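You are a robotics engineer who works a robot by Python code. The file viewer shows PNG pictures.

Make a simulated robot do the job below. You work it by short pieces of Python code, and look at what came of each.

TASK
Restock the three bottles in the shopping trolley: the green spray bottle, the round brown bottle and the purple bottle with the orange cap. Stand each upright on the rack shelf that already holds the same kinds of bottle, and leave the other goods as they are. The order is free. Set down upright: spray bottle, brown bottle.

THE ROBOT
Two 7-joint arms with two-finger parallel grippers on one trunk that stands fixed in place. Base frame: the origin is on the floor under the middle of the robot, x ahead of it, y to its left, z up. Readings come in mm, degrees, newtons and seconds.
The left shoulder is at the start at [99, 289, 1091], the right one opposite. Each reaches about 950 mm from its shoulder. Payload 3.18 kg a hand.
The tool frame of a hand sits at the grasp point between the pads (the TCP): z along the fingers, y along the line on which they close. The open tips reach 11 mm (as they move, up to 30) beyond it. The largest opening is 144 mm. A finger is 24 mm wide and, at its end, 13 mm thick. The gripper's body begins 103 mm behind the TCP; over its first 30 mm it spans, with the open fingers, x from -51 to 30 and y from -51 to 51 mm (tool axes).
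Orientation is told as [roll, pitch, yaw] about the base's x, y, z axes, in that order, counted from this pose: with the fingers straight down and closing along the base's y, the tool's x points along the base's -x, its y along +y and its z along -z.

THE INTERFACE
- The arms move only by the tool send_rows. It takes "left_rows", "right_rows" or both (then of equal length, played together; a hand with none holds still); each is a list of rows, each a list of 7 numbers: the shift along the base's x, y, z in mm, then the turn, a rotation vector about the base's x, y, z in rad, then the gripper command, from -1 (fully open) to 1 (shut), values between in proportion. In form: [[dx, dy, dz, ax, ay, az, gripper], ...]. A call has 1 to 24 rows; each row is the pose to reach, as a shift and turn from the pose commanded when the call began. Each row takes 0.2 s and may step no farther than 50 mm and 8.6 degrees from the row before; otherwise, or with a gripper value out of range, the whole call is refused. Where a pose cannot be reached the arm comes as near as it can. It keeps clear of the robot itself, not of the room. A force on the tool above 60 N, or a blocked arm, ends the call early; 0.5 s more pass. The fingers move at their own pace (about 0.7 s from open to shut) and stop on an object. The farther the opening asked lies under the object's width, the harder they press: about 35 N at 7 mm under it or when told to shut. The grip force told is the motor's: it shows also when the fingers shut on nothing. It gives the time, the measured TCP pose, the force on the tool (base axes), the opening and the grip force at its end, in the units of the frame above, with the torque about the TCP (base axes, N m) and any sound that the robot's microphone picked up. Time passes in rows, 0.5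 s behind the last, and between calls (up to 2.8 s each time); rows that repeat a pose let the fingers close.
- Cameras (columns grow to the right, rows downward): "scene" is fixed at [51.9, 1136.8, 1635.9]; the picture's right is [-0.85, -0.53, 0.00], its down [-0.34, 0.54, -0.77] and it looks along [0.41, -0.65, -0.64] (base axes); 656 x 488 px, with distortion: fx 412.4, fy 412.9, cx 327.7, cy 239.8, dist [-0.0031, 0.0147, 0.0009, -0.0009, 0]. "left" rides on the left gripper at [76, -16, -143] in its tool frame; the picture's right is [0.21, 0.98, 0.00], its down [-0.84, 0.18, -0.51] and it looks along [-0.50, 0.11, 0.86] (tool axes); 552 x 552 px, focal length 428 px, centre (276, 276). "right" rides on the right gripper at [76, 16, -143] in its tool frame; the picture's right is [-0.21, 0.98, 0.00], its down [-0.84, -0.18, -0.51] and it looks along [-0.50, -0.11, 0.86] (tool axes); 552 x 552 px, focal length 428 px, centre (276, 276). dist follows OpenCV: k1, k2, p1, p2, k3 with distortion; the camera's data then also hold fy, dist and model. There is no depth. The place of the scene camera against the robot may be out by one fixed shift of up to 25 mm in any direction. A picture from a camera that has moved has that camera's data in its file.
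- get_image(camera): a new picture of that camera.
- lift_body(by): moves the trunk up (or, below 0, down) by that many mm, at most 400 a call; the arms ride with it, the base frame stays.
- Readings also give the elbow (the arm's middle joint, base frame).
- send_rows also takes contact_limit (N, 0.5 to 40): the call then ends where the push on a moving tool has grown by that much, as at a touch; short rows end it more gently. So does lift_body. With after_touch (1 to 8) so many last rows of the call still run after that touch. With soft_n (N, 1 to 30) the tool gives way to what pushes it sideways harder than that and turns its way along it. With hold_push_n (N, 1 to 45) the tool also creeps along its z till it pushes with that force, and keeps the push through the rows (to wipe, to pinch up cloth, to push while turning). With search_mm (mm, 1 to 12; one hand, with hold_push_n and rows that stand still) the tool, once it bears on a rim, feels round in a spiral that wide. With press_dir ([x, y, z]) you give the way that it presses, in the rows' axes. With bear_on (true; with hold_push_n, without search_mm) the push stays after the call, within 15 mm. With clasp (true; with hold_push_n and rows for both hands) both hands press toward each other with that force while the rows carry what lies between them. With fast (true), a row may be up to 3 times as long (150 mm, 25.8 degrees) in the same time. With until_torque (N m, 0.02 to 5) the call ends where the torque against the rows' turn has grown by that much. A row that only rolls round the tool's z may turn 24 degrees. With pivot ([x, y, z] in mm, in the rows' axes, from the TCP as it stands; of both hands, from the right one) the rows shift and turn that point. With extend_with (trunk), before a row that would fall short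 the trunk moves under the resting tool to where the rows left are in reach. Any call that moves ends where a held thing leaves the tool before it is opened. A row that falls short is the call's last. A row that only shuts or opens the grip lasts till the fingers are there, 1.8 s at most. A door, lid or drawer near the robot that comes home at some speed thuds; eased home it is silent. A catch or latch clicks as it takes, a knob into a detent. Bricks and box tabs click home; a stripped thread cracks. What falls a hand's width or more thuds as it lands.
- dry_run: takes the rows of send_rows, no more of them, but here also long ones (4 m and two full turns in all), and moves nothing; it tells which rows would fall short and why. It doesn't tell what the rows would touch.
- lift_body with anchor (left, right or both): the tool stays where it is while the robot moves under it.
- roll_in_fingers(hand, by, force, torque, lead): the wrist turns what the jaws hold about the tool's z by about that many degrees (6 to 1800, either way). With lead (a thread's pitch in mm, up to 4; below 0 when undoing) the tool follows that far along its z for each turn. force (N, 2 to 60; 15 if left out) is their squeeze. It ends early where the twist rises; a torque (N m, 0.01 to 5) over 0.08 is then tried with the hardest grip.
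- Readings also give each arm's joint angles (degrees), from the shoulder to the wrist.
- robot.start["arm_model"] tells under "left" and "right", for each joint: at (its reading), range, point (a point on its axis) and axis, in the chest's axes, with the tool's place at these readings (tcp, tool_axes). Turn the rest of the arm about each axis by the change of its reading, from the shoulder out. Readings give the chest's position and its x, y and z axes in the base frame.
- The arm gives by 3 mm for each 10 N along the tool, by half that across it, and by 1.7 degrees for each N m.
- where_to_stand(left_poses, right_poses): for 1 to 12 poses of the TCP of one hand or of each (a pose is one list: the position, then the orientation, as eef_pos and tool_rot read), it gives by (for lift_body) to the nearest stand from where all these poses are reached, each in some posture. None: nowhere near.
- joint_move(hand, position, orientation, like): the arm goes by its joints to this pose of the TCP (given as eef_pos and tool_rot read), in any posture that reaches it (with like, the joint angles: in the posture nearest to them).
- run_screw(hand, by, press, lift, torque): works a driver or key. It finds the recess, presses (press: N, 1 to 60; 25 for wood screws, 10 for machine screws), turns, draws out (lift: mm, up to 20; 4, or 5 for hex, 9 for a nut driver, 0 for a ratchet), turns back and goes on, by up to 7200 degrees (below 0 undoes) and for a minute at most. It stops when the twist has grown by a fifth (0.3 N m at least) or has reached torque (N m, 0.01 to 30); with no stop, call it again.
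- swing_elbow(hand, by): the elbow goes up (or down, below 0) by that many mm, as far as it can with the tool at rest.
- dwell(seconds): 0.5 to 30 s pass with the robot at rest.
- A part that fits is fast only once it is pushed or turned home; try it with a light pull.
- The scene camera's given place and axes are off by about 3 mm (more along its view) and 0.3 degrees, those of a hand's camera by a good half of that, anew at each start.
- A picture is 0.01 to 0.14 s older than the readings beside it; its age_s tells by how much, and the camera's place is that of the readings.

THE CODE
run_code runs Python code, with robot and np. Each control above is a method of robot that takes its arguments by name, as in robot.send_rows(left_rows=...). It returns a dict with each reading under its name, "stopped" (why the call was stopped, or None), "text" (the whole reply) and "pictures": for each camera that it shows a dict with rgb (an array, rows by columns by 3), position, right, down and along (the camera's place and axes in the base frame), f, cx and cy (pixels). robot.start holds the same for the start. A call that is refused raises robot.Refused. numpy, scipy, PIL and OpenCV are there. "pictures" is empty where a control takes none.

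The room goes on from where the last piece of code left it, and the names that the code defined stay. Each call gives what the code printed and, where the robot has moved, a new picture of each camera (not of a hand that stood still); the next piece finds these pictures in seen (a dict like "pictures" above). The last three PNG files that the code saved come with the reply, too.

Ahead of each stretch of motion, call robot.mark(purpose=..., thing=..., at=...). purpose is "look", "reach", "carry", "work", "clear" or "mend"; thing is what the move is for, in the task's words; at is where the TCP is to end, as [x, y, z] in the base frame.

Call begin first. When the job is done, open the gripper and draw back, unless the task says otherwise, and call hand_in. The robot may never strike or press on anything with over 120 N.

Request:
begin()

```text
The code runs in /workdir/runs/start0.
time: 0.0
left_eef_pos: [360.9, 543.7, 1306.2]
left_tool_rot: [0.0, -0.1, 0.1]
left_wrist_force: [-0.2, 0.1, -0.3]
left_moment: [0.0, 0.0, 0.01]
left_finger_gap: 144.1
left_gripper_force: 0.0
left_joint angles: [25.1, 146.7, 1.4, 75.4, -98.9, 151.6, 109.4]
left_elbow: [69.0, 487.4, 1397.0]
right_eef_pos: [340.7, 35.1, 1316.6]
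right_tool_rot: [0.0, 0.0, 0.0]
right_wrist_force: [-0.7, -0.2, -0.2]
right_moment: [0.0, -0.03, 0.0]
right_finger_gap: 143.6
right_gripper_force: 0.0
right_joint angles: [165.7, -0.1, -88.0, 65.0, -90.9, 148.1, -160.9]
right_elbow: [270.3, -257.9, 1413.3]
trunk travel left (down, up): [-175.0, 194.0]
chest position: [79.3, -0.3, 1097.2]
chest axes: [[0.9713, 0.0, -0.2378], [0.0, 1.0, 0.0], [0.2378, 0.0, 0.9713]]
at 0 s; pictures: scene, right, left
```

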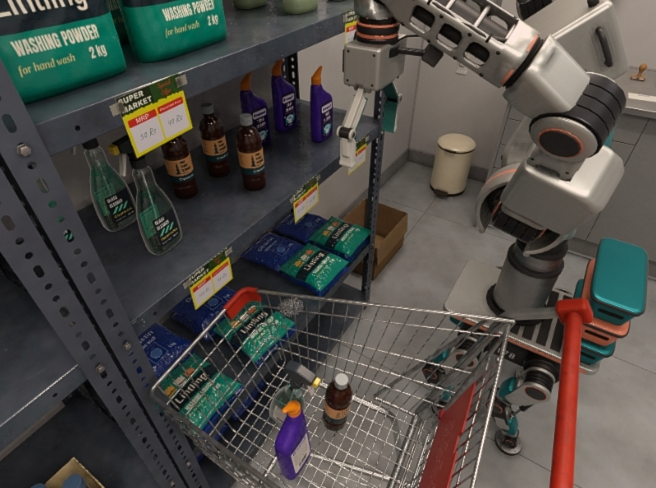

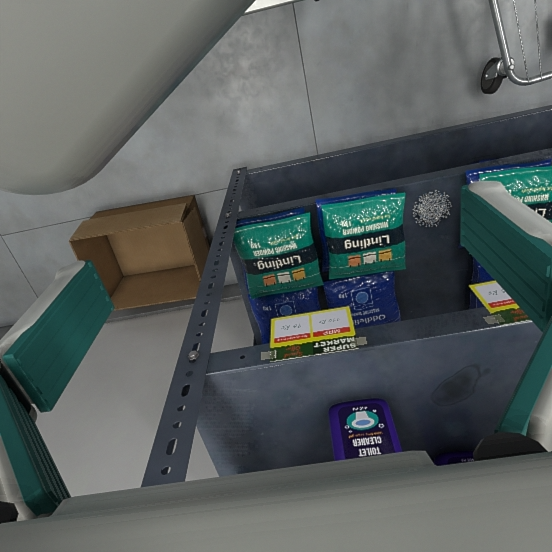

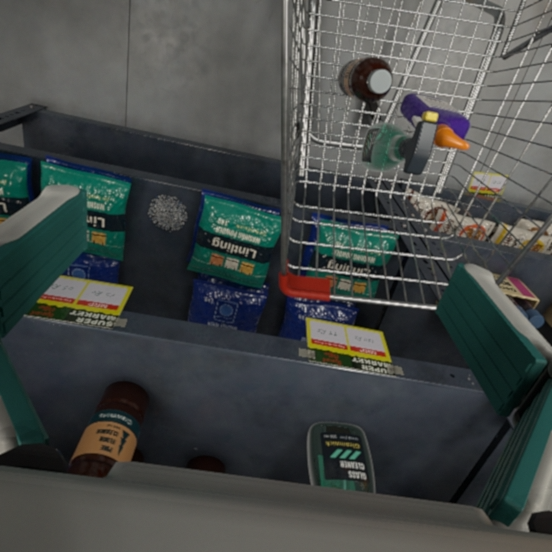

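```python
import numpy as np, cv2, json
from PIL import Image
S=robot.start
print(S.keys())
for k,p in S['pictures'].items():
    print(k,{a:(b if a!='rgb' else b.shape) for a,b in p.items()})
print(json.dumps(S['arm_model'],default=lambda o:np.array(o).tolist()))
print(S['text'])
for k,p in S['pictures'].items():
    Image.fromarray(p['rgb']).resize((p['rgb'].shape[1]*2,p['rgb'].shape[0]*2),Image.LANCZOS).save(f'{k}0.png')
```

```text
dict_keys(['stopped', 'text', 'time', 'left_eef_pos', 'left_tool_rot', 'left_wrist_force', 'left_moment', 'left_finger_gap', 'left_gripper_force', 'left_joint angles', 'left_elbow', 'right_eef_pos', 'right_tool_rot', 'right_wrist_force', 'right_moment', 'right_finger_gap', 'right_gripper_force', 'right_joint angles', 'right_elbow', 'trunk travel left (down, up)', 'chest position', 'chest axes', 'pictures', 'arm_model'])
scene {'position': array([  51.9, 1136.8, 1635.9]), 'right': array([-0.8459, -0.5333,  0.    ]), 'down': array([-0.3413,  0.5413, -0.7684]), 'along': array([ 0.4098, -0.65  , -0.6399]), 'f': 412.4, 'cx': 327.7, 'cy': 239.8, 'fy': 412.9, 'dist': array([-0.0031,  0.0147,  0.0009, -0.0009,  0.    ]), 'model': 'radial', 'age_s': 0.09, 'rgb': (488, 656, 3)}
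right {'position': array([ 265.3,   49.8, 1458.5]), 'right': array([2.087e-01, 9.780e-01, 2.000e-04]), 'down': array([ 0.8431, -0.18  ,  0.5068]), 'along': array([ 0.4956, -0.1056, -0.8621]), 'f': 428.0, 'cx': 276.0, 'cy': 276.0, 'age_s': 0.098, 'rgb': (552, 552, 3)}
left {'position': array([ 284.8,  528.5, 1448.2]), 'right': array([-0.209,  0.978, -0.002]), 'down': array([0.841 , 0.1808, 0.5099]), 'along': array([ 0.499 ,  0.1049, -0.8602]), 'f': 428.0, 'cx': 276.0, 'cy': 276.0, 'age_s': 0.092, 'rgb': (552, 552, 3)}
{"left": {"at": [25.11, 146.67, 1.44, 75.37, -98.94, 151.64, 109.42], "range": [[-66.0, 170.0], [-23.0, 147.0], [-147.0, 147.0], [2.0, 144.0], [-164.0, 164.0], [-164.0, 164.0], [-172.0, 172.0]], "point": [[20.0, 215.6, 0.0], [20.0, 288.6, 0.0], [-18.7, 348.6, 82.6], [-80.9, 487.9, 289.0], [-14.8, 517.4, 374.5], [163.5, 544.5, 514.7], [176.6, 544.4, 461.3]], "axis": [[0.0, -1.0, 0.0], [0.9055, 0.0, 0.4244], [0.3546, -0.5494, -0.7566], [0.2559, 0.8353, -0.4866], [-0.7806, -0.1184, -0.6137], [-0.9127, 0.2876, 0.2904], [-0.2388, 0.001, 0.9711]], "slides": [false, false, false, false, false, false, false], "tcp": [223.4, 544.3, 271.0], "tool_axes": [[-0.9711, -0.001, -0.2388], [-0.0008, 1.0, -0.0012], [0.2388, -0.001, -0.9711]]}, "right": {"at": [165.65, -0.07, -88.0, 65.02, -90.93, 148.08, -160.89], "range": [[-66.0, 170.0], [-23.0, 147.0], [-147.0, 147.0], [2.0, 144.0], [-164.0, 164.0], [-164.0, 164.0], [-172.0, 172.0]], "point": [[20.0, -215.6, 0.0], [20.0, -288.6, 0.0], [47.1, -288.4, 105.8], [109.2, -256.9, 352.9], [124.6, -172.6, 425.0], [141.4, 34.5, 520.0], [154.5, 34.5, 466.6]], "axis": [[0.0, -1.0, 0.0], [0.9688, 0.0, -0.2478], [0.2478, 0.0012, 0.9688], [-0.9682, -0.0349, 0.2477], [0.0738, 0.9064, 0.4159], [-0.1565, 0.8183, -0.5531], [0.2377, 0.0002, -0.9713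]], "slides": [false, false, false, false, false, false, false], "tcp": [201.1, 34.6, 276.2], "tool_axes": [[-0.9713, 0.0, -0.2377], [0.0, 1.0, 0.0002], [0.2377, 0.0002, -0.9713]]}}
time: 0.0
left_eef_pos: [360.9, 543.7, 1306.2]
left_tool_rot: [0.0, -0.1, 0.1]
left_wrist_force: [-0.2, 0.1, -0.3]
left_moment: [0.0, 0.0, 0.01]
left_finger_gap: 144.1
left_gripper_force: 0.0
left_joint angles: [25.1, 146.7, 1.4, 75.4, -98.9, 151.6, 109.4]
left_elbow: [69.0, 487.4, 1397.0]
right_eef_pos: [340.7, 35.1, 1316.6]
right_tool_rot: [0.0, 0.0, 0.0]
right_wrist_force: [-0.7, -0.2, -0.2]
right_moment: [0.0, -0.03, 0.0]
right_finger_gap: 143.6
right_gripper_force: 0.0
right_joint angles: [165.7, -0.1, -88.0, 65.0, -90.9, 148.1, -160.9]
right_elbow: [270.3, -257.9, 1413.3]
trunk travel left (down, up): [-175.0, 194.0]
chest position: [79.3, -0.3, 1097.2]
chest axes: [[0.9713, 0.0, -0.2378], [0.0, 1.0, 0.0], [0.2378, 0.0, 0.9713]]
at 0 s; pictures: scene0.png, right0.png, left0.png
```

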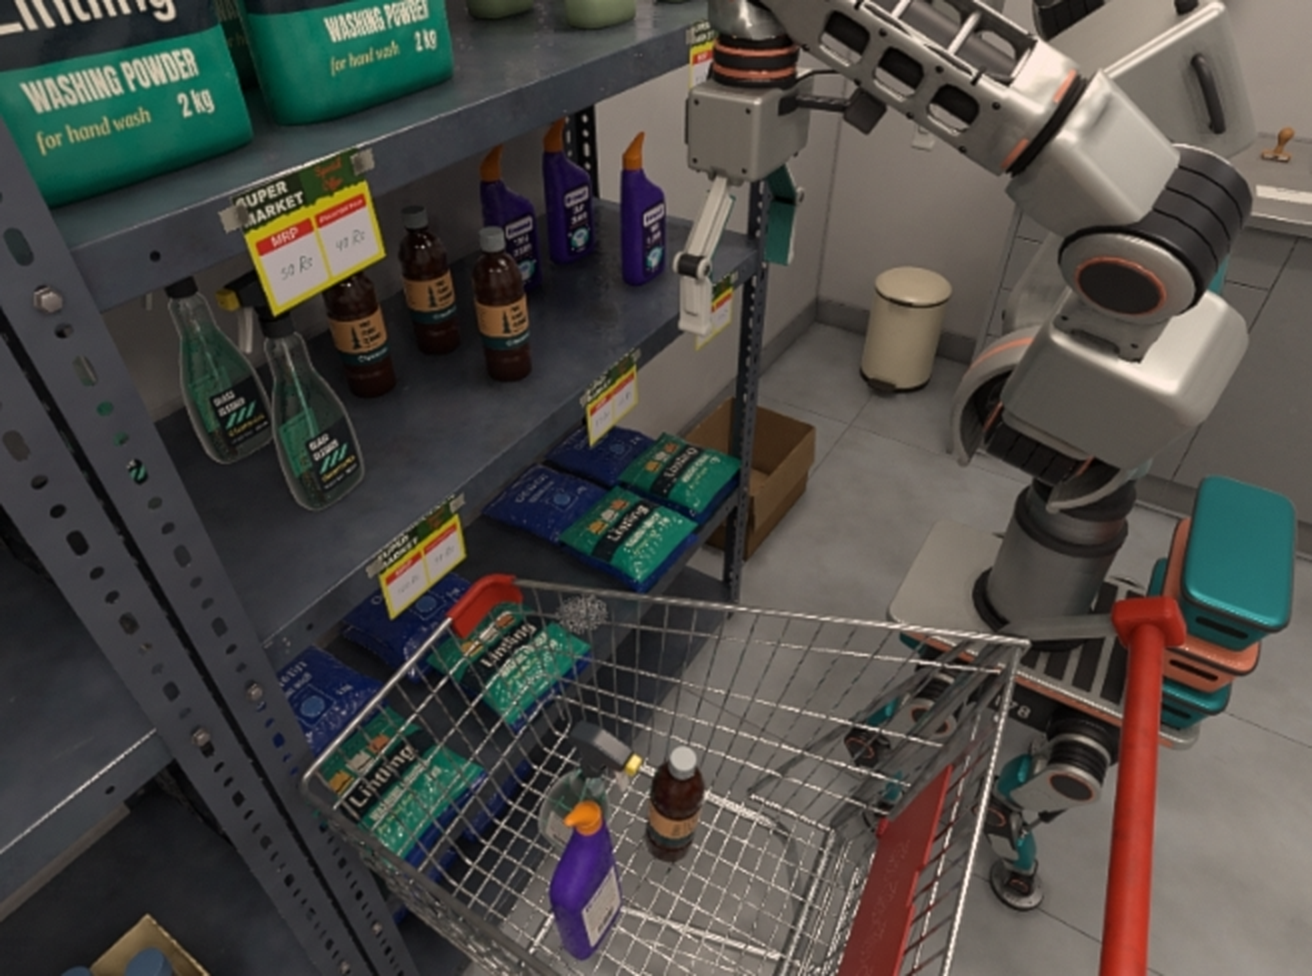

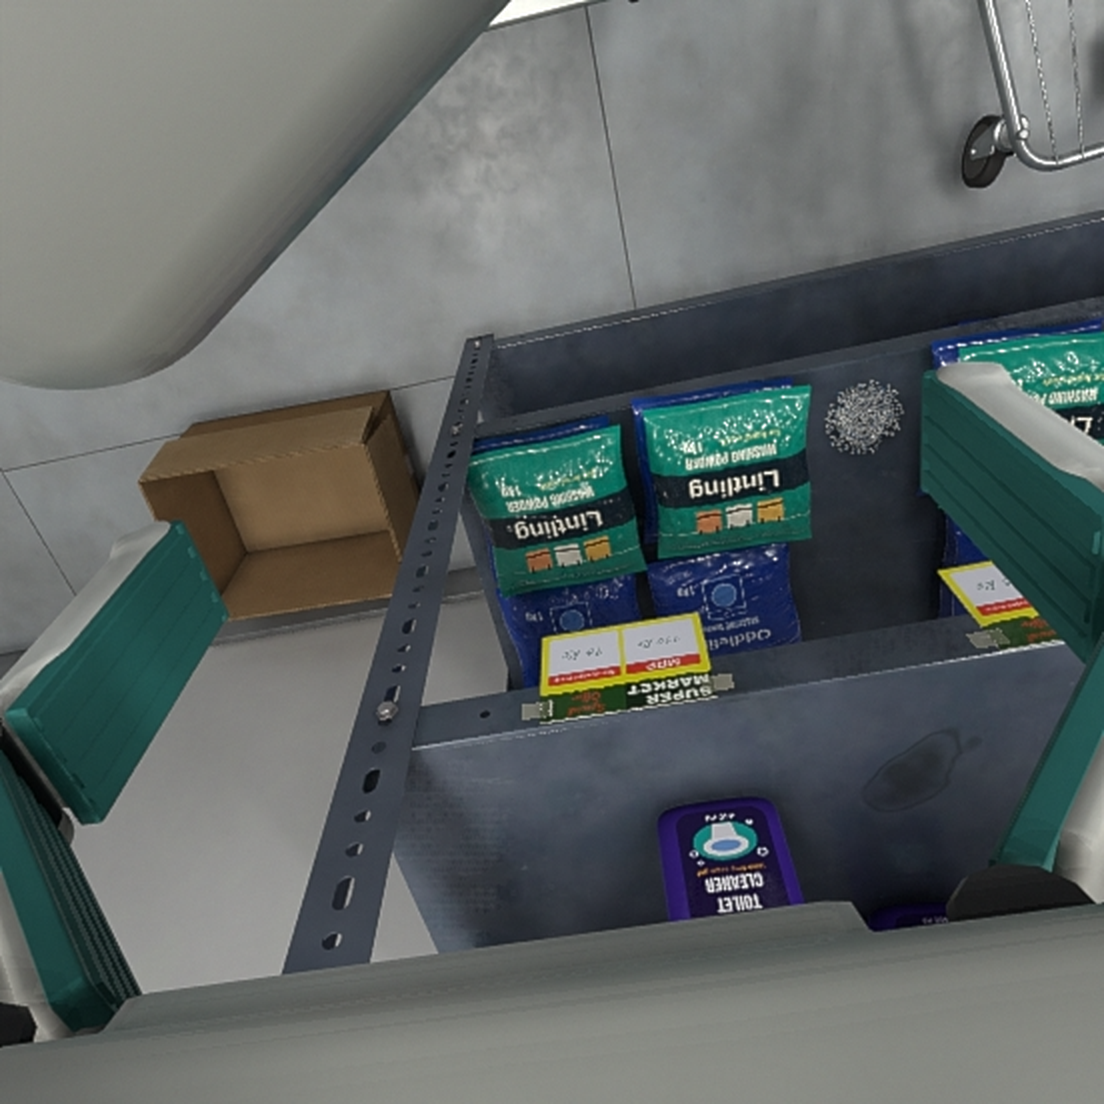

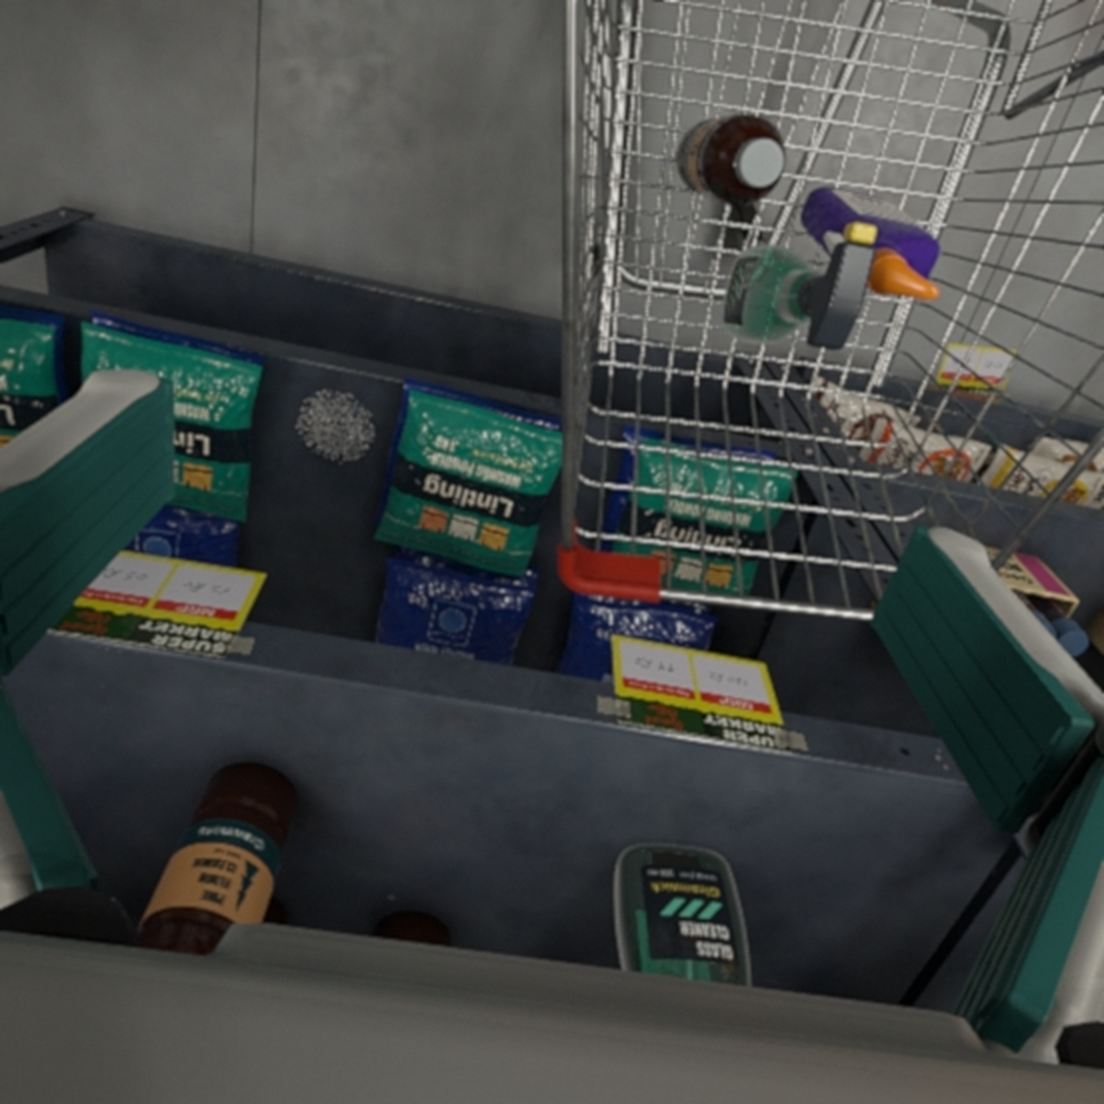

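```python
P0=S['pictures']
def ray(p,u,v):
    fy=p.get('fy',p['f'])
    if 'dist' in p:
        K=np.array([[p['f'],0,p['cx']],[0,fy,p['cy']],[0,0,1]])
        x,y=cv2.undistortPoints(np.array([[[u,v]]],float),K,np.array(p['dist']))[0,0]
    else: x,y=(u-p['cx'])/p['f'],(v-p['cy'])/fy
    d=x*np.array(p['right'])+y*np.array(p['down'])+np.array(p['along'])
    return np.array(p['position'],float),d/np.linalg.norm(d)
def proj(p,X):
    X=np.atleast_2d(X)-np.array(p['position'])
    R=np.array([p['right'],p['down'],p['along']])
    c=X@R.T
    fy=p.get('fy',p['f'])
    K=np.array([[p['f'],0,p['cx']],[0,fy,p['cy']],[0,0,1]])
    return cv2.projectPoints(c.astype(float),np.zeros(3),np.zeros(3),K,np.array(p.get('dist',np.zeros(5)),float))[0][:,0]
def tri(*obs):
    A=np.zeros((3,3));b=np.zeros(3);rs=[]
    for p,u,v in obs:
        o,d=ray(p,u,v);M=np.eye(3)-np.outer(d,d);A+=M;b+=M@o;rs.append((o,M))
    X=np.linalg.solve(A,b)
    return X.round(1),[round(float(np.linalg.norm(M@(X-o))),1) for o,M in rs]
def onplane(p,u,v,ax,val):
    o,d=ray(p,u,v);return (o+d*(val-o[ax])/d[ax]).round(1)
def crop(p,x0,y0,x1,y1,s,name,gain=1.0,step=10,pts=None):
    im=p['rgb'][y0:y1,x0:x1].astype(float)
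    im=(255*(im/255)**(1/gain)).clip(0,255).astype(np.uint8)
    im=cv2.resize(im,None,fx=s,fy=s,interpolation=cv2.INTER_CUBIC)
    for x in range((x0//step+1)*step,x1,step):
        X=int((x-x0+.5)*s); cv2.line(im,(X,0),(X,8),(255,255,0),1)
        if x%(2*step)==0: cv2.putText(im,str(x),(X-12,20),0,0.4,(255,255,0),1)
    for y in range((y0//step+1)*step,y1,step):
        Y=int((y-y0+.5)*s); cv2.line(im,(0,Y),(8,Y),(255,255,0),1)
        if y%(2*step)==0: cv2.putText(im,str(y),(10,Y+4),0,0.4,(255,255,0),1)
    if pts is not None:
        for u,v in pts:
            cv2.circle(im,(int((u-x0+.5)*s),int((v-y0+.5)*s)),2,(255,0,0),-1)
    Image.fromarray(im).save(name)
crop(P0['scene'],240,340,380,488,7,'a.png',1.3)
crop(P0['left'],320,40,490,190,7,'b.png',1.3)
crop(P0['scene'],60,40,400,330,4,'c.png',1.4)
```

```text
at 0 s; pictures: a.png, b.png, c.png
```

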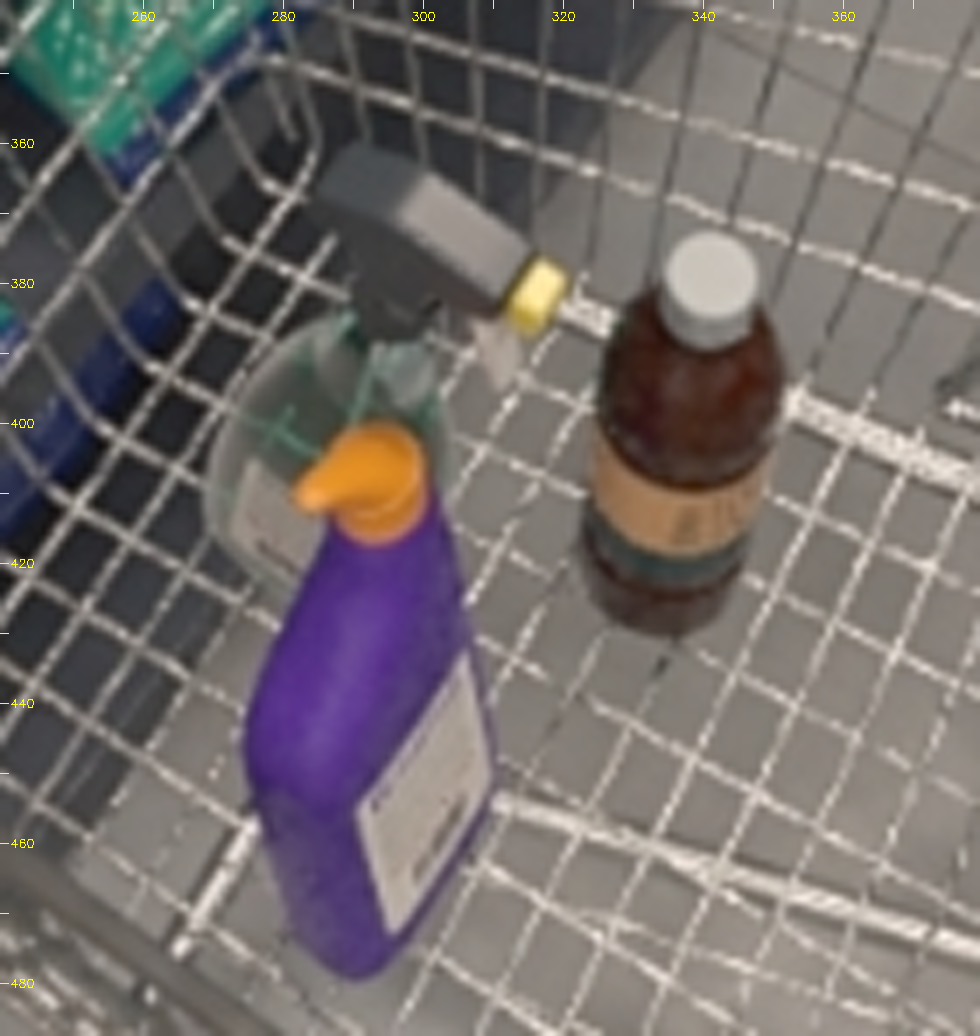

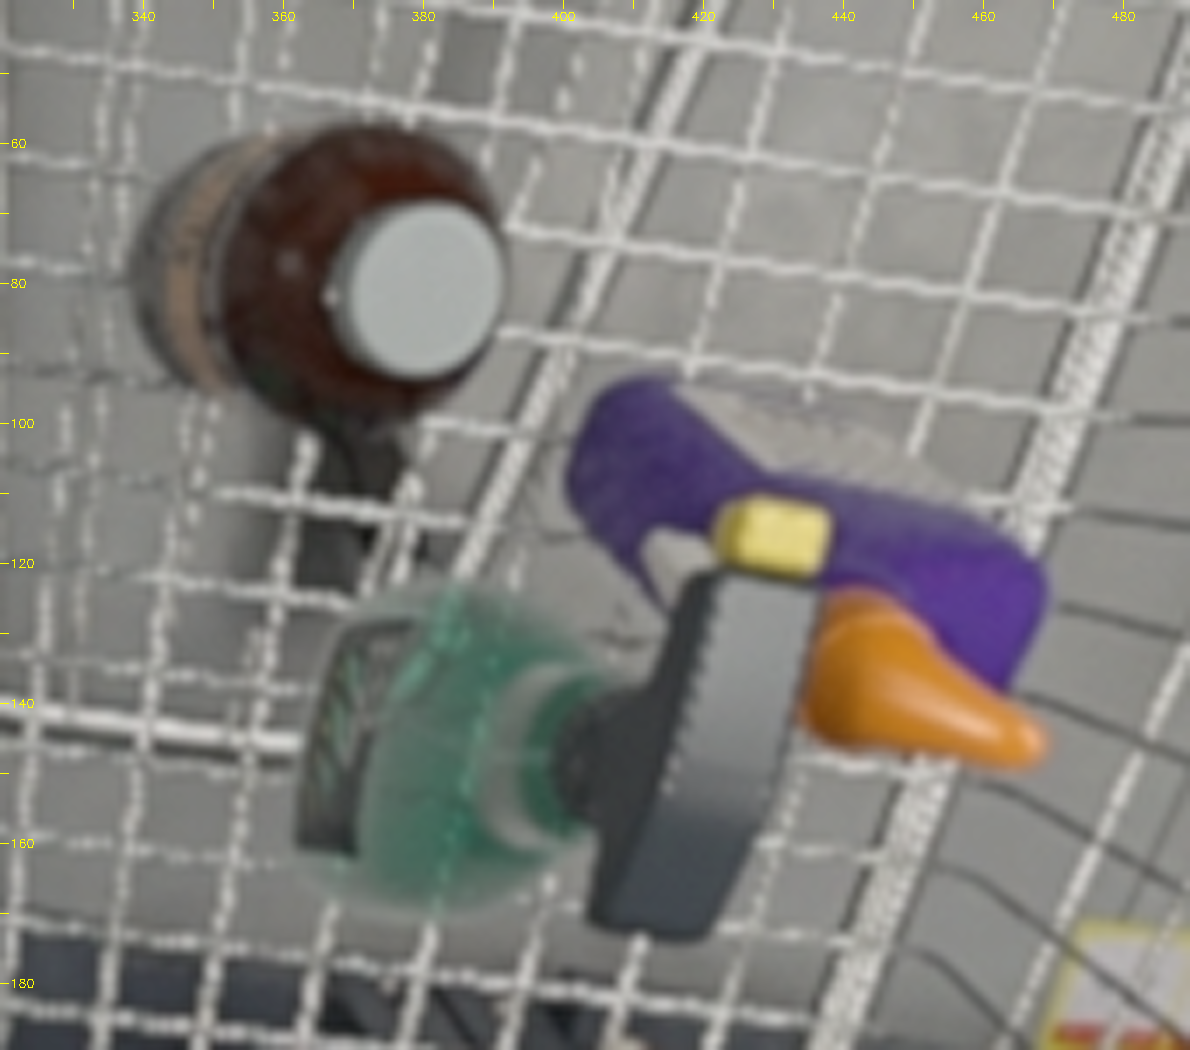

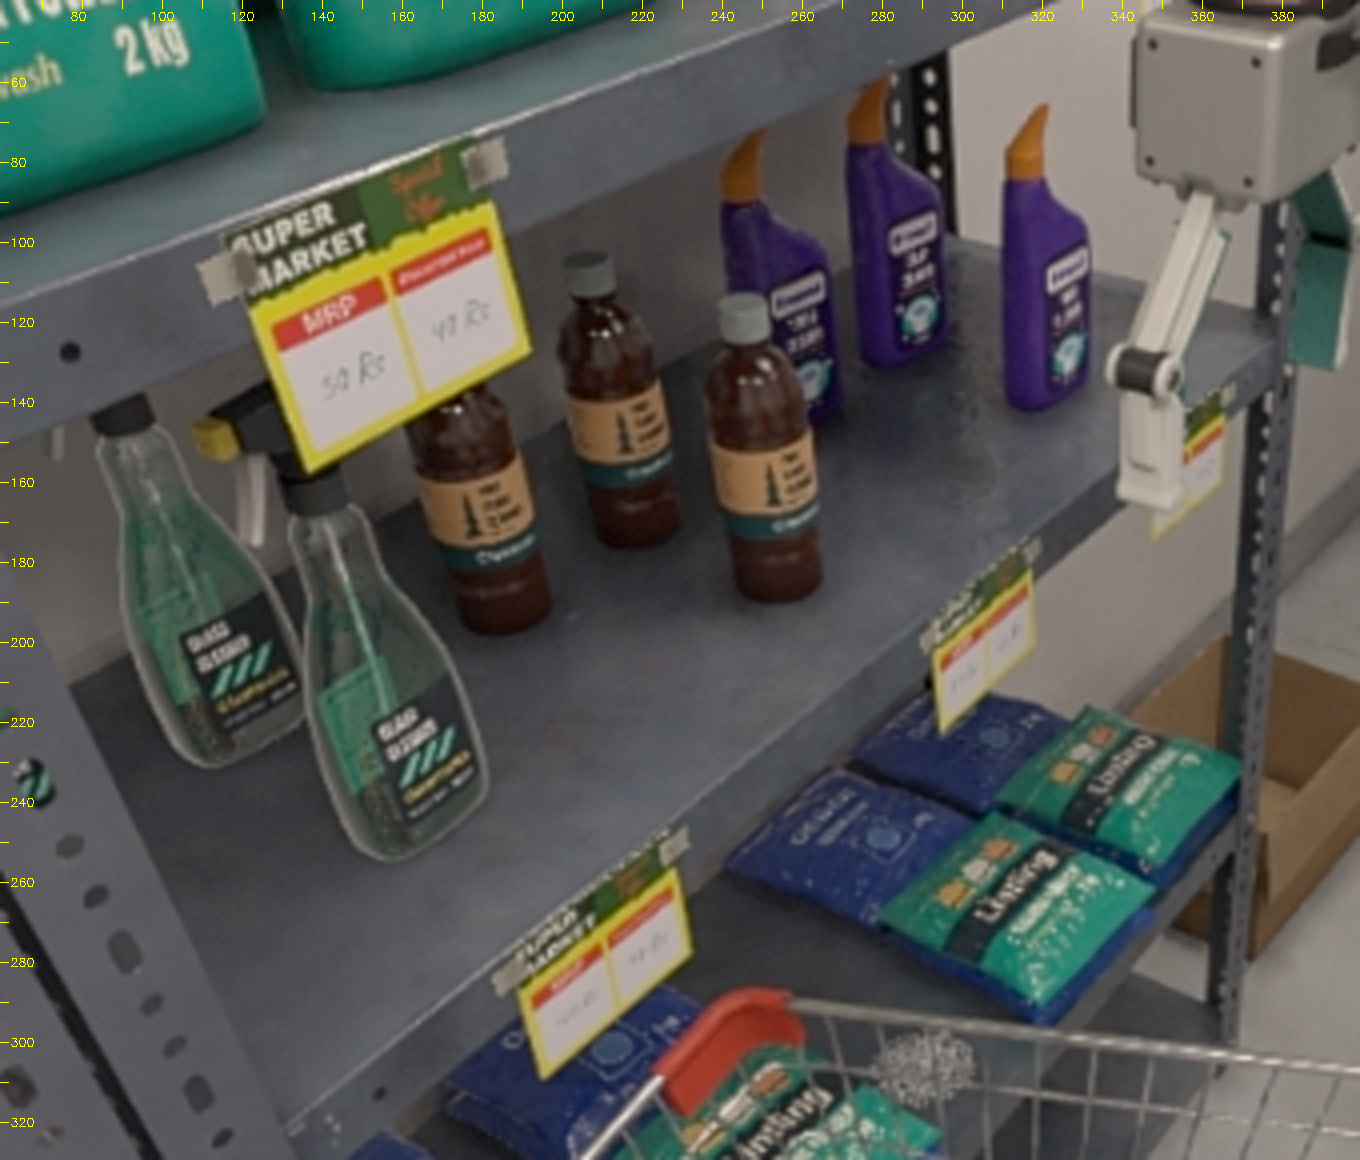

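```python
crop(P0['left'],270,250,500,410,5,'a.png',1.3)
crop(P0['left'],0,170,230,350,5,'b.png',1.3)
crop(P0['right'],170,170,552,420,3,'c.png',1.3)
sc,L,Rr=P0['scene'],P0['left'],P0['right']
print('cap',tri((sc,341,378.8),(L,380.3,80.8)))
print('noz',tri((sc,316.5,381.3),(L,430.5,116)))
print('tip',tri((sc,283,410.3),(L,467,146)))
print('tag1',tri((sc,195.5,309),(L,383,331)),tri((sc,232.5,278),(L,306,318)))
print('hole',tri((sc,154.3,313),(L,452,375.5)))
print('scrub',tri((sc,291,306),(L,167.5,212.5)),tri((Rr,432,208.5),(L,167.5,212.5)))
print('tag2',tri((sc,295,223),(L,133,286.5)),tri((sc,318.5,199),(Rr,470,284)))
print('tag3',tri((sc,347.5,174),(Rr,350.5,307)))
```

```text
cap (array([313.9, 682.2, 790. ]), [10.2, 10.2])
noz (array([337. , 746.9, 850.4]), [10.3, 10.3])
tip (array([368.1, 824.5, 822.6]), [9.5, 9.5])
tag1 (array([643.4, 773. , 919.9]), [8.2, 8.2]) (array([644.4, 651.5, 917. ]), [9.9, 9.9])
hole (array([647.5, 861. , 992.5]), [8.4, 8.4])
scrub (array([719.1, 350.1, 473.1]), [10.2, 10.2]) (array([736.3, 348.1, 453.3]), [2.6, 2.6])
tag2 (array([639.8, 393.6, 921.7]), [9.4, 9.4]) (array([641.9, 259. , 922.2]), [3.7, 3.7])
tag3 (array([642.7,  82.7, 923.3]), [5.8, 5.8])
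at 0 s; pictures: a.png, b.png, c.png
```

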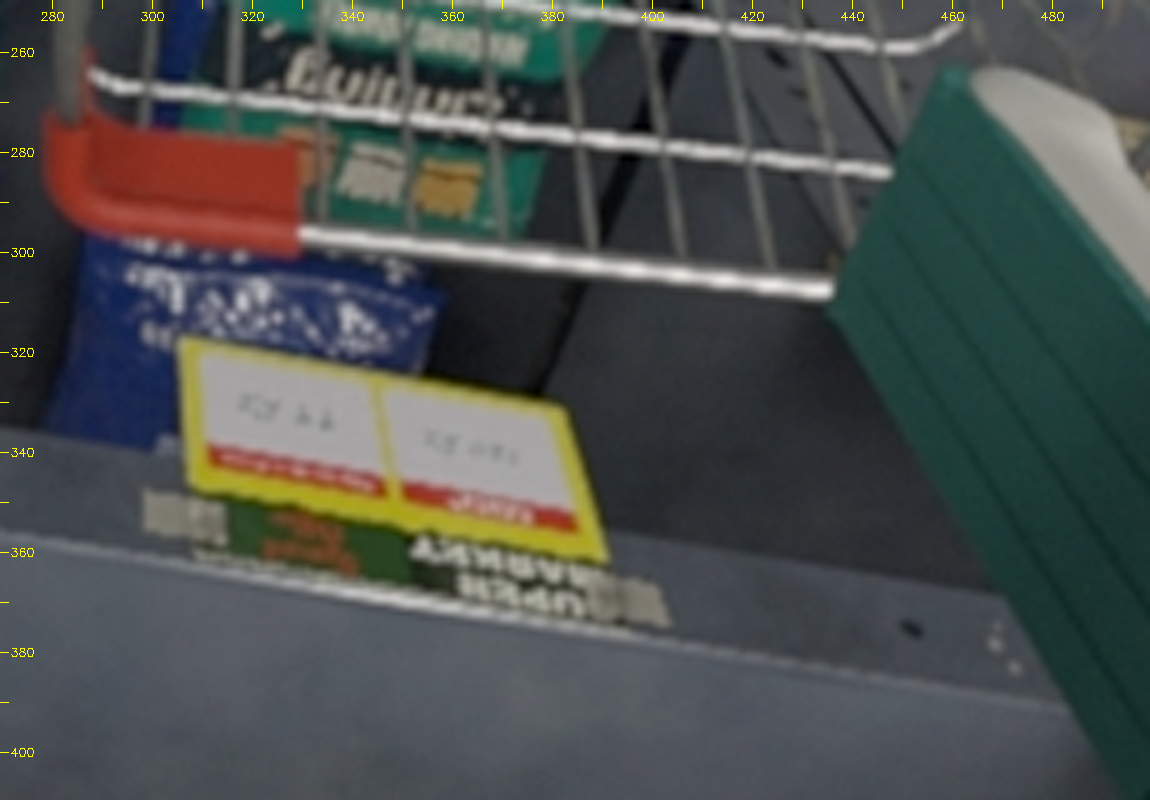

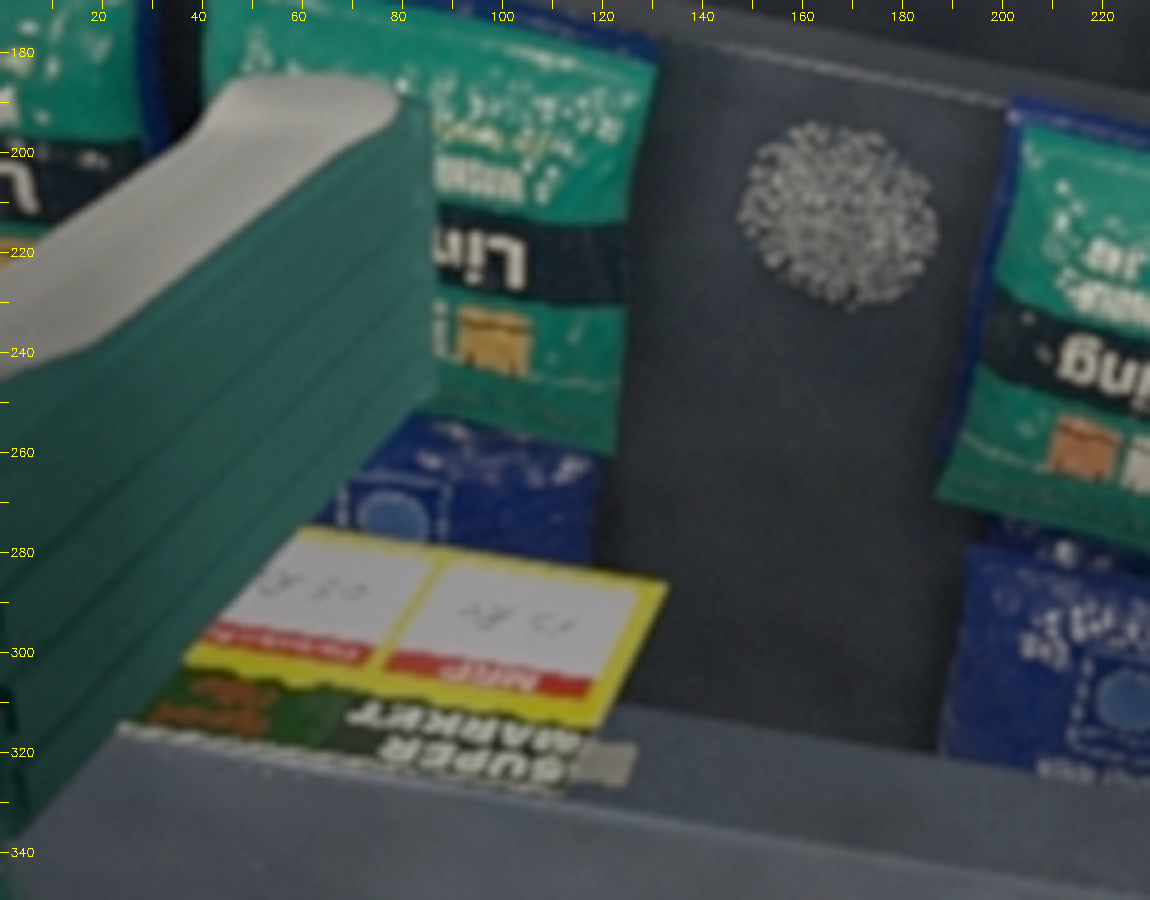

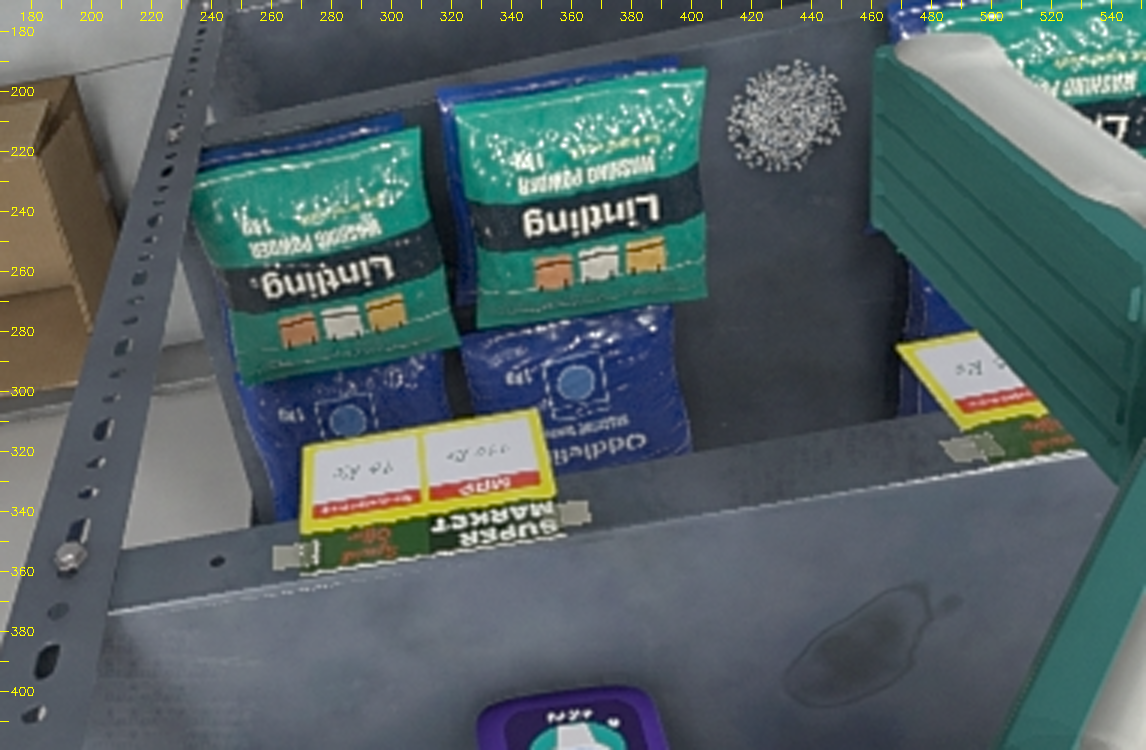

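```python
crop(sc,325,90,415,185,10,'a.png',1.3)
from scipy.optimize import least_squares
from scipy.spatial.transform import Rotation as Rot
obs={
'cap':[('s',341,378.8),('l',380.3,80.8)],
'noz':[('s',316.5,381.3),('l',430.5,116)],
'tip':[('s',283,410.3),('l',467,146)],
't1a':[('s',195.3,309),('l',382.8,330.8)],
't1b':[('s',232.5,278),('l',305.5,316.8)],
't1c':[('s',189,286.5),('l',391.3,362)],
'hole':[('s',154.3,313),('l',451.8,375.3)],
'scrub':[('s',291,306),('l',167.3,212.3),('r',431.7,208)],
't2a':[('s',295,223),('l',133,286)],
't2b':[('s',318.5,199),('r',468.3,284)],
't3a':[('s',347.5,174),('r',349,306)],
'bag':[('s',321,291),('l',131,182.5),('r',405,192.3)],
'bag2':[('s',279.5,266),('l',122.5,260.5),('r',405.3,268.7)],
'red':[('s',224,307.5),('l',329.5,297)],
}
def adj(p,x):
    q=dict(p);q['position']=np.array(p['position'])+x[:3]
    Rm=Rot.from_rotvec(np.radians(x[3:6])).as_matrix()
    for k in('right','down','along'): q[k]=Rm@np.array(p[k])
    return q
names=list(obs)
cams={'s':sc,'l':L,'r':Rr}
X0=[tri(*[(cams[c],u,v) for c,u,v in obs[n]])[0] for n in names]
def res(x):
    C={'s':adj(sc,x[:6]),'l':adj(L,x[6:12]),'r':adj(Rr,x[12:18])}
    r=list(x[:3]/15)+list(x[3:6]/.3)+list(x[6:9]/2)+list(x[9:12]/.2)+list(x[12:15]/2)+list(x[15:18]/.2)
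    for i,n in enumerate(names):
        for c,u,v in obs[n]: r+=list((proj(C[c],x[18+3*i:21+3*i])[0]-[u,v])/0.7)
    return np.array(r)
o=least_squares(res,np.r_[np.zeros(18),np.ravel(X0)],loss='soft_l1')
print(o.x[:18].round(2).reshape(3,6)); print(np.abs(o.fun[18:]).max())
for i,n in enumerate(names): print(n,o.x[18+3*i:21+3*i].round(1))
SC=adj(sc,o.x[:6]); LC=adj(L,o.x[6:12]); RC=adj(Rr,o.x[12:18])
T=np.array(S['left_eef_pos'])
pts=[T+[dx,dy,-11] for dx in(-12,12) for dy in(-72,72,85)]
print(proj(SC,pts))
crop(sc,325,90,415,185,10,'a.png',1.3,pts=proj(SC,pts))
```

```text
[[ 1.426e+01  6.630e+00  1.400e+00  2.700e-01 -9.000e-02  5.000e-02]
 [-1.000e+00 -1.700e-01 -1.010e+00 -3.000e-02  1.000e-01 -7.000e-02]
 [ 7.600e-01  6.000e-02  9.800e-01  1.000e-02 -7.000e-02  1.000e-02]]
1.3622110547840651
cap [322.1 686.6 781.9]
noz [345.6 752.1 842.9]
tip [376.8 830.5 814.9]
t1a [658.5 779.4 908.2]
t1b [661.3 654.6 902. ]
t1c [659.9 776.7 979.6]
hole [661.4 868.8 984.1]
scrub [735.5 347.8 451.8]
t2a [661.2 387.5 900.7]
t2b [656.9 262.9 911.3]
t3a [659.7  82.4 909.9]
bag [654.1 271.4 511.3]
bag2 [854.4 259.  521.4]
red [659.8 700.5 834.6]
[[392.38031661 132.79455703]
 [354.52780066 165.79446399]
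 [350.58965061 169.22775879]
 [380.85081724 129.82275803]
 [341.97179207 161.94757935]
 [337.93459257 165.2834896 ]]
at 0 s; pictures: a.png
```

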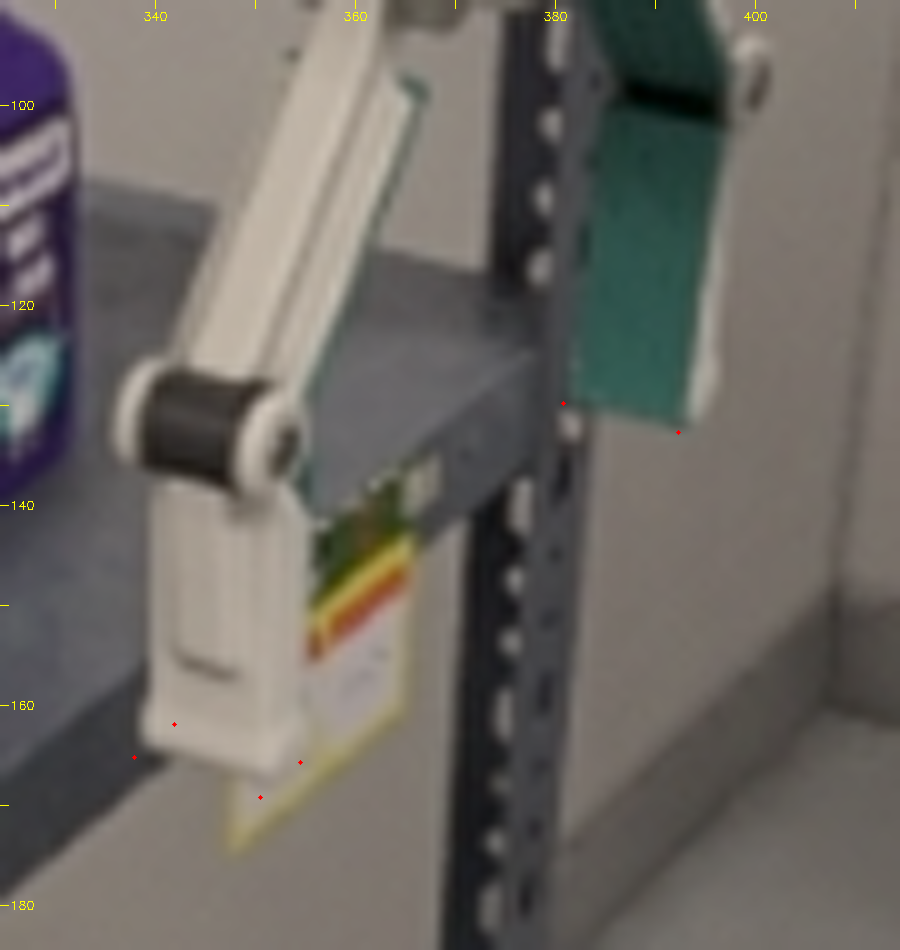

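```python
known=[(T+[-12,-72,-11],(393,132.2)),(T+[12,-72,-11],(382,129.8)),(T+[-12,85,-11],(351.7,167.5)),(T+[12,85,-11],(338.8,164.2))]
def res2(x):
    r=list(res(x));C=adj(sc,x[:6])
    for X,uv in known: r+=list((proj(C,X)[0]-uv)/1.2)
    return np.array(r)
o=least_squares(res2,o.x,loss='soft_l1')
np.set_printoptions(suppress=True,precision=2)
print(o.x[:18].reshape(3,6))
for i,n in enumerate(names): print(n,o.x[18+3*i:21+3*i].round(1))
SC=adj(sc,o.x[:6]); LC=adj(L,o.x[6:12]); RC=adj(Rr,o.x[12:18]); scadj=o.x[:6].copy()
print('shelf top edge')
for p,u,v in [(LC,480,391),(LC,280,358),(LC,220,349),(LC,120,331),(RC,207,373.5),(RC,400,340),(RC,490,325),(SC,132,321),(SC,260,224),(SC,377,125)]:
    print(onplane(p,u,v,0,660))
print('shelf bottom edge')
for p,u,v in [(LC,470,369),(LC,280,335.5),(LC,180,319),(RC,210,353),(RC,400,321)]:
    print(onplane(p,u,v,0,660))
print('upper top edge',[onplane(SC,u,v,0,660) for u,v in [(62,114.5),(200,66),(270,41)]])
print('upper bottom edge',[onplane(SC,u,v,0,660) for u,v in [(62,149),(200,96),(290,55)]])
print('upper tag',[onplane(SC,u,v,0,659) for u,v in [(137,157.5),(192.5,127),(122,114),(183,91)]])
crop(sc,0,0,400,200,3,'a.png',1.5)
crop(sc,130,270,600,488,3,'b.png',1.3)
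```

```text
[[13.43 12.23  1.32  0.18 -0.09  0.04]
 [-0.83  0.1  -1.32 -0.    0.1  -0.05]
 [ 0.84 -0.03  1.02 -0.   -0.07  0.  ]]
cap [322.5 688.2 777.7]
noz [346.1 754.1 838.9]
tip [377.5 833.1 810.8]
t1a [661.  781.7 904.6]
t1b [663.8 656.1 898.3]
t1c [662.5 779.  976.3]
hole [664.  871.7 980.8]
scrub [737.2 348.3 448.5]
t2a [663.6 387.4 897.5]
t2b [658.4 263.3 909.3]
t3a [661.1  82.2 908.2]
bag [655.4 271.6 508.4]
bag2 [856.4 259.3 518.4]
red [662.3 702.2 830.7]
shelf top edge
[ 660.   901.3 1010.3]
[ 660.   613.4 1009.8]
[ 660.   532.7 1011.4]
[ 660.   402.3 1008.3]
[ 660.  -133.2 1011. ]
[ 660.   136.8 1006.7]
[ 660.   254.7 1006. ]
[ 660.   918.9 1006.3]
[660.  535.6 991.6]
[ 660.  -118.5 1008.5]
shelf bottom edge
[660.  905.1 964.9]
[660.  613.7 961.8]
[660.  470.7 962.8]
[ 660.  -134.9  967.1]
[660.  146.7 966.7]
upper top edge [array([ 660. ,  884.9, 1408.4]), array([ 660. ,  630.8, 1406.1]), array([ 660. ,  433.1, 1404.8])]
upper bottom edge [array([ 660. ,  903.9, 1365.2]), array([ 660. ,  644.3, 1357.1]), array([ 660. ,  367.5, 1361.5])]
upper tag [array([ 659. ,  801.3, 1304.9]), array([ 659. ,  677. , 1310.1]), array([ 659. ,  801.9, 1379.7]), array([ 659. ,  679.8, 1377.3])]
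at 0 s; pictures: a.png, b.png
```

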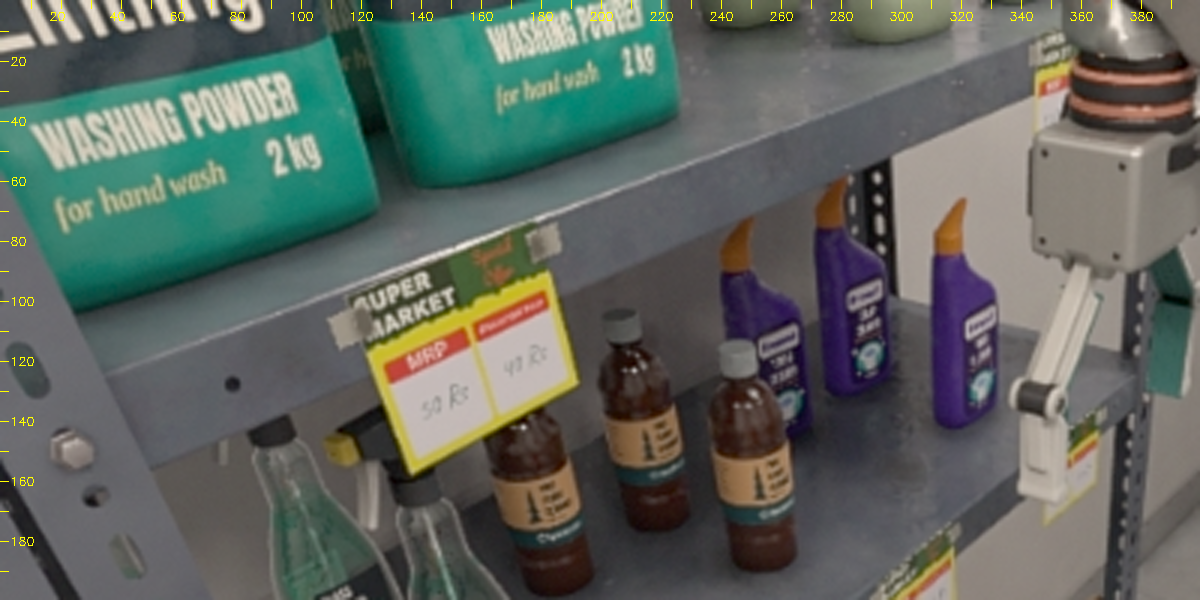

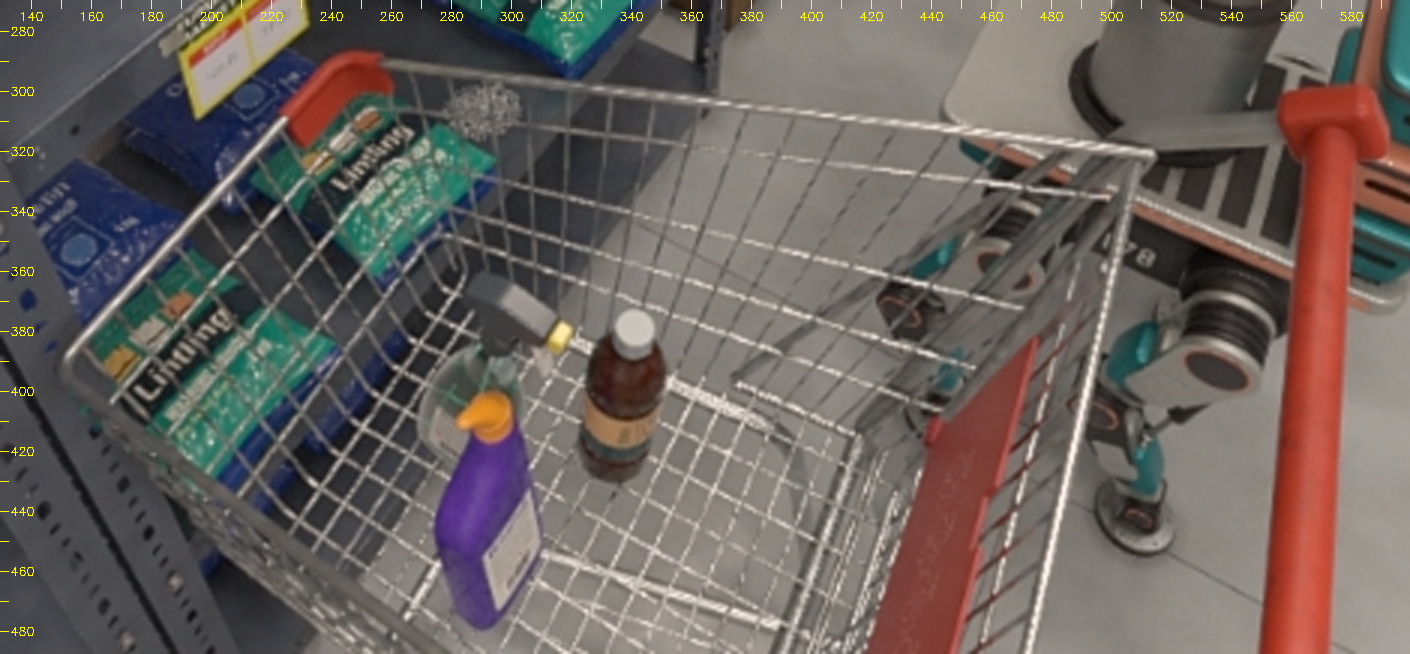

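```python
zs=1005
def vert(p,u,v,xy):
    o,d=ray(p,u,v);t=((np.array(xy)-o[:2])@d[:2])/(d[:2]@d[:2]);return (o+t*d).round(1)
for n,u,v in [('spray front near',158,254.5),('spray front far',181,238),('spray back',112,231),('brownA',185,198),('brownB',218,176.5),('brownC',254,190),('purp1',262,144),('purp2',283,131.5),('purp3',317,142),('purp3 far',331,134)]:
    print(n,onplane(SC,u,v,2,zs))
print('L brownC front',onplane(LC,128,382,2,zs),'L brownA',onplane(LC,207,456,2,zs),'spray',onplane(LC,313,424,2,zs),onplane(LC,360,426,2,zs))
print('R purple',onplane(RC,331,405,2,zs),onplane(RC,386,399,2,zs),onplane(RC,455,453,2,zs))
# rim : ray plane from left camera + scene rays
def plane_from(p,a,b):
    o,d1=ray(p,*a);_,d2=ray(p,*b);n=np.cross(d1,d2);return o,n/np.linalg.norm(n)
def hit(p,u,v,pl):
    o,d=ray(p,u,v);return (o+d*((pl[0]-o)@pl[1])/(d@pl[1])).round(1)
pl=plane_from(LC,(286,10),(283,265))
print('near rim',[hit(SC,u,v,pl) for u,v in [(258,291),(340,301),(430,311),(513,321)]])
print('front rim',[onplane(SC,u,v,2,830) for u,v in [(224,309),(152,388)]])
print('handle',[onplane(SC,u,v,2,1050) for u,v in [(572,310),(562,480)]])
print('brown base', vert(SC,334,421,(322.5,688.2)), vert(LC,357,77.5,(322.5,688.2)))
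print('brown cap top on shelf', vert(SC,245.5,116,onplane(SC,254,183,2,zs)[:2]),onplane(SC,254,183,2,zs))
print('purple tip on shelf', vert(SC,321,65.5,onplane(SC,321,136,2,zs)[:2]),onplane(SC,321,136,2,zs))
crop(sc,70,50,200,270,5,'a.png',1.8)
crop(sc,220,50,350,200,7,'b.png',1.6)
```

```text
spray front near [ 772.9  761.5 1005. ]
spray front far [ 773.6  691.9 1005. ]
spray back [ 938.   762.9 1005. ]
brownA [ 895.   566.6 1005. ]
brownB [ 897.8  436.6 1005. ]
brownC [ 761.3  436.4 1005. ]
purp1 [ 919.4  207.7 1005. ]
purp2 [ 917.3   95.4 1005. ]
purp3 [ 772.7   99.2 1005. ]
purp3 far [ 764.8   23.4 1005. ]
L brownC front [ 752.1  414.8 1005. ] L brownA [ 888.7  544.  1005. ] spray [ 780.9  690.6 1005. ] [ 770.3  761.2 1005. ]
R purple [ 765.    27.9 1005. ] [ 769.6  109.5 1005. ] [ 916.8  209.6 1005. ]
near rim [array([626. , 612.1, 831.3]), array([402. , 564. , 879.8]), array([196.2, 519.7, 927.5]), array([ 34.9, 485.1, 962.8])]
front rim [array([660.2, 705.4, 830. ]), array([637.8, 949.3, 830. ])]
handle [array([ -46.7,  486.8, 1050. ]), array([ -77.6,  805.6, 1050. ])]
brown base [335.4 695.9 576.8] [335.1 684.1 619. ]
brown cap top on shelf [ 783.9  406.9 1204.8] [ 785.1  408.1 1005. ]
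purple tip on shelf [ 783.    52.9 1237.4] [ 785.7   54.6 1005. ]
at 0 s; pictures: a.png, b.png
```

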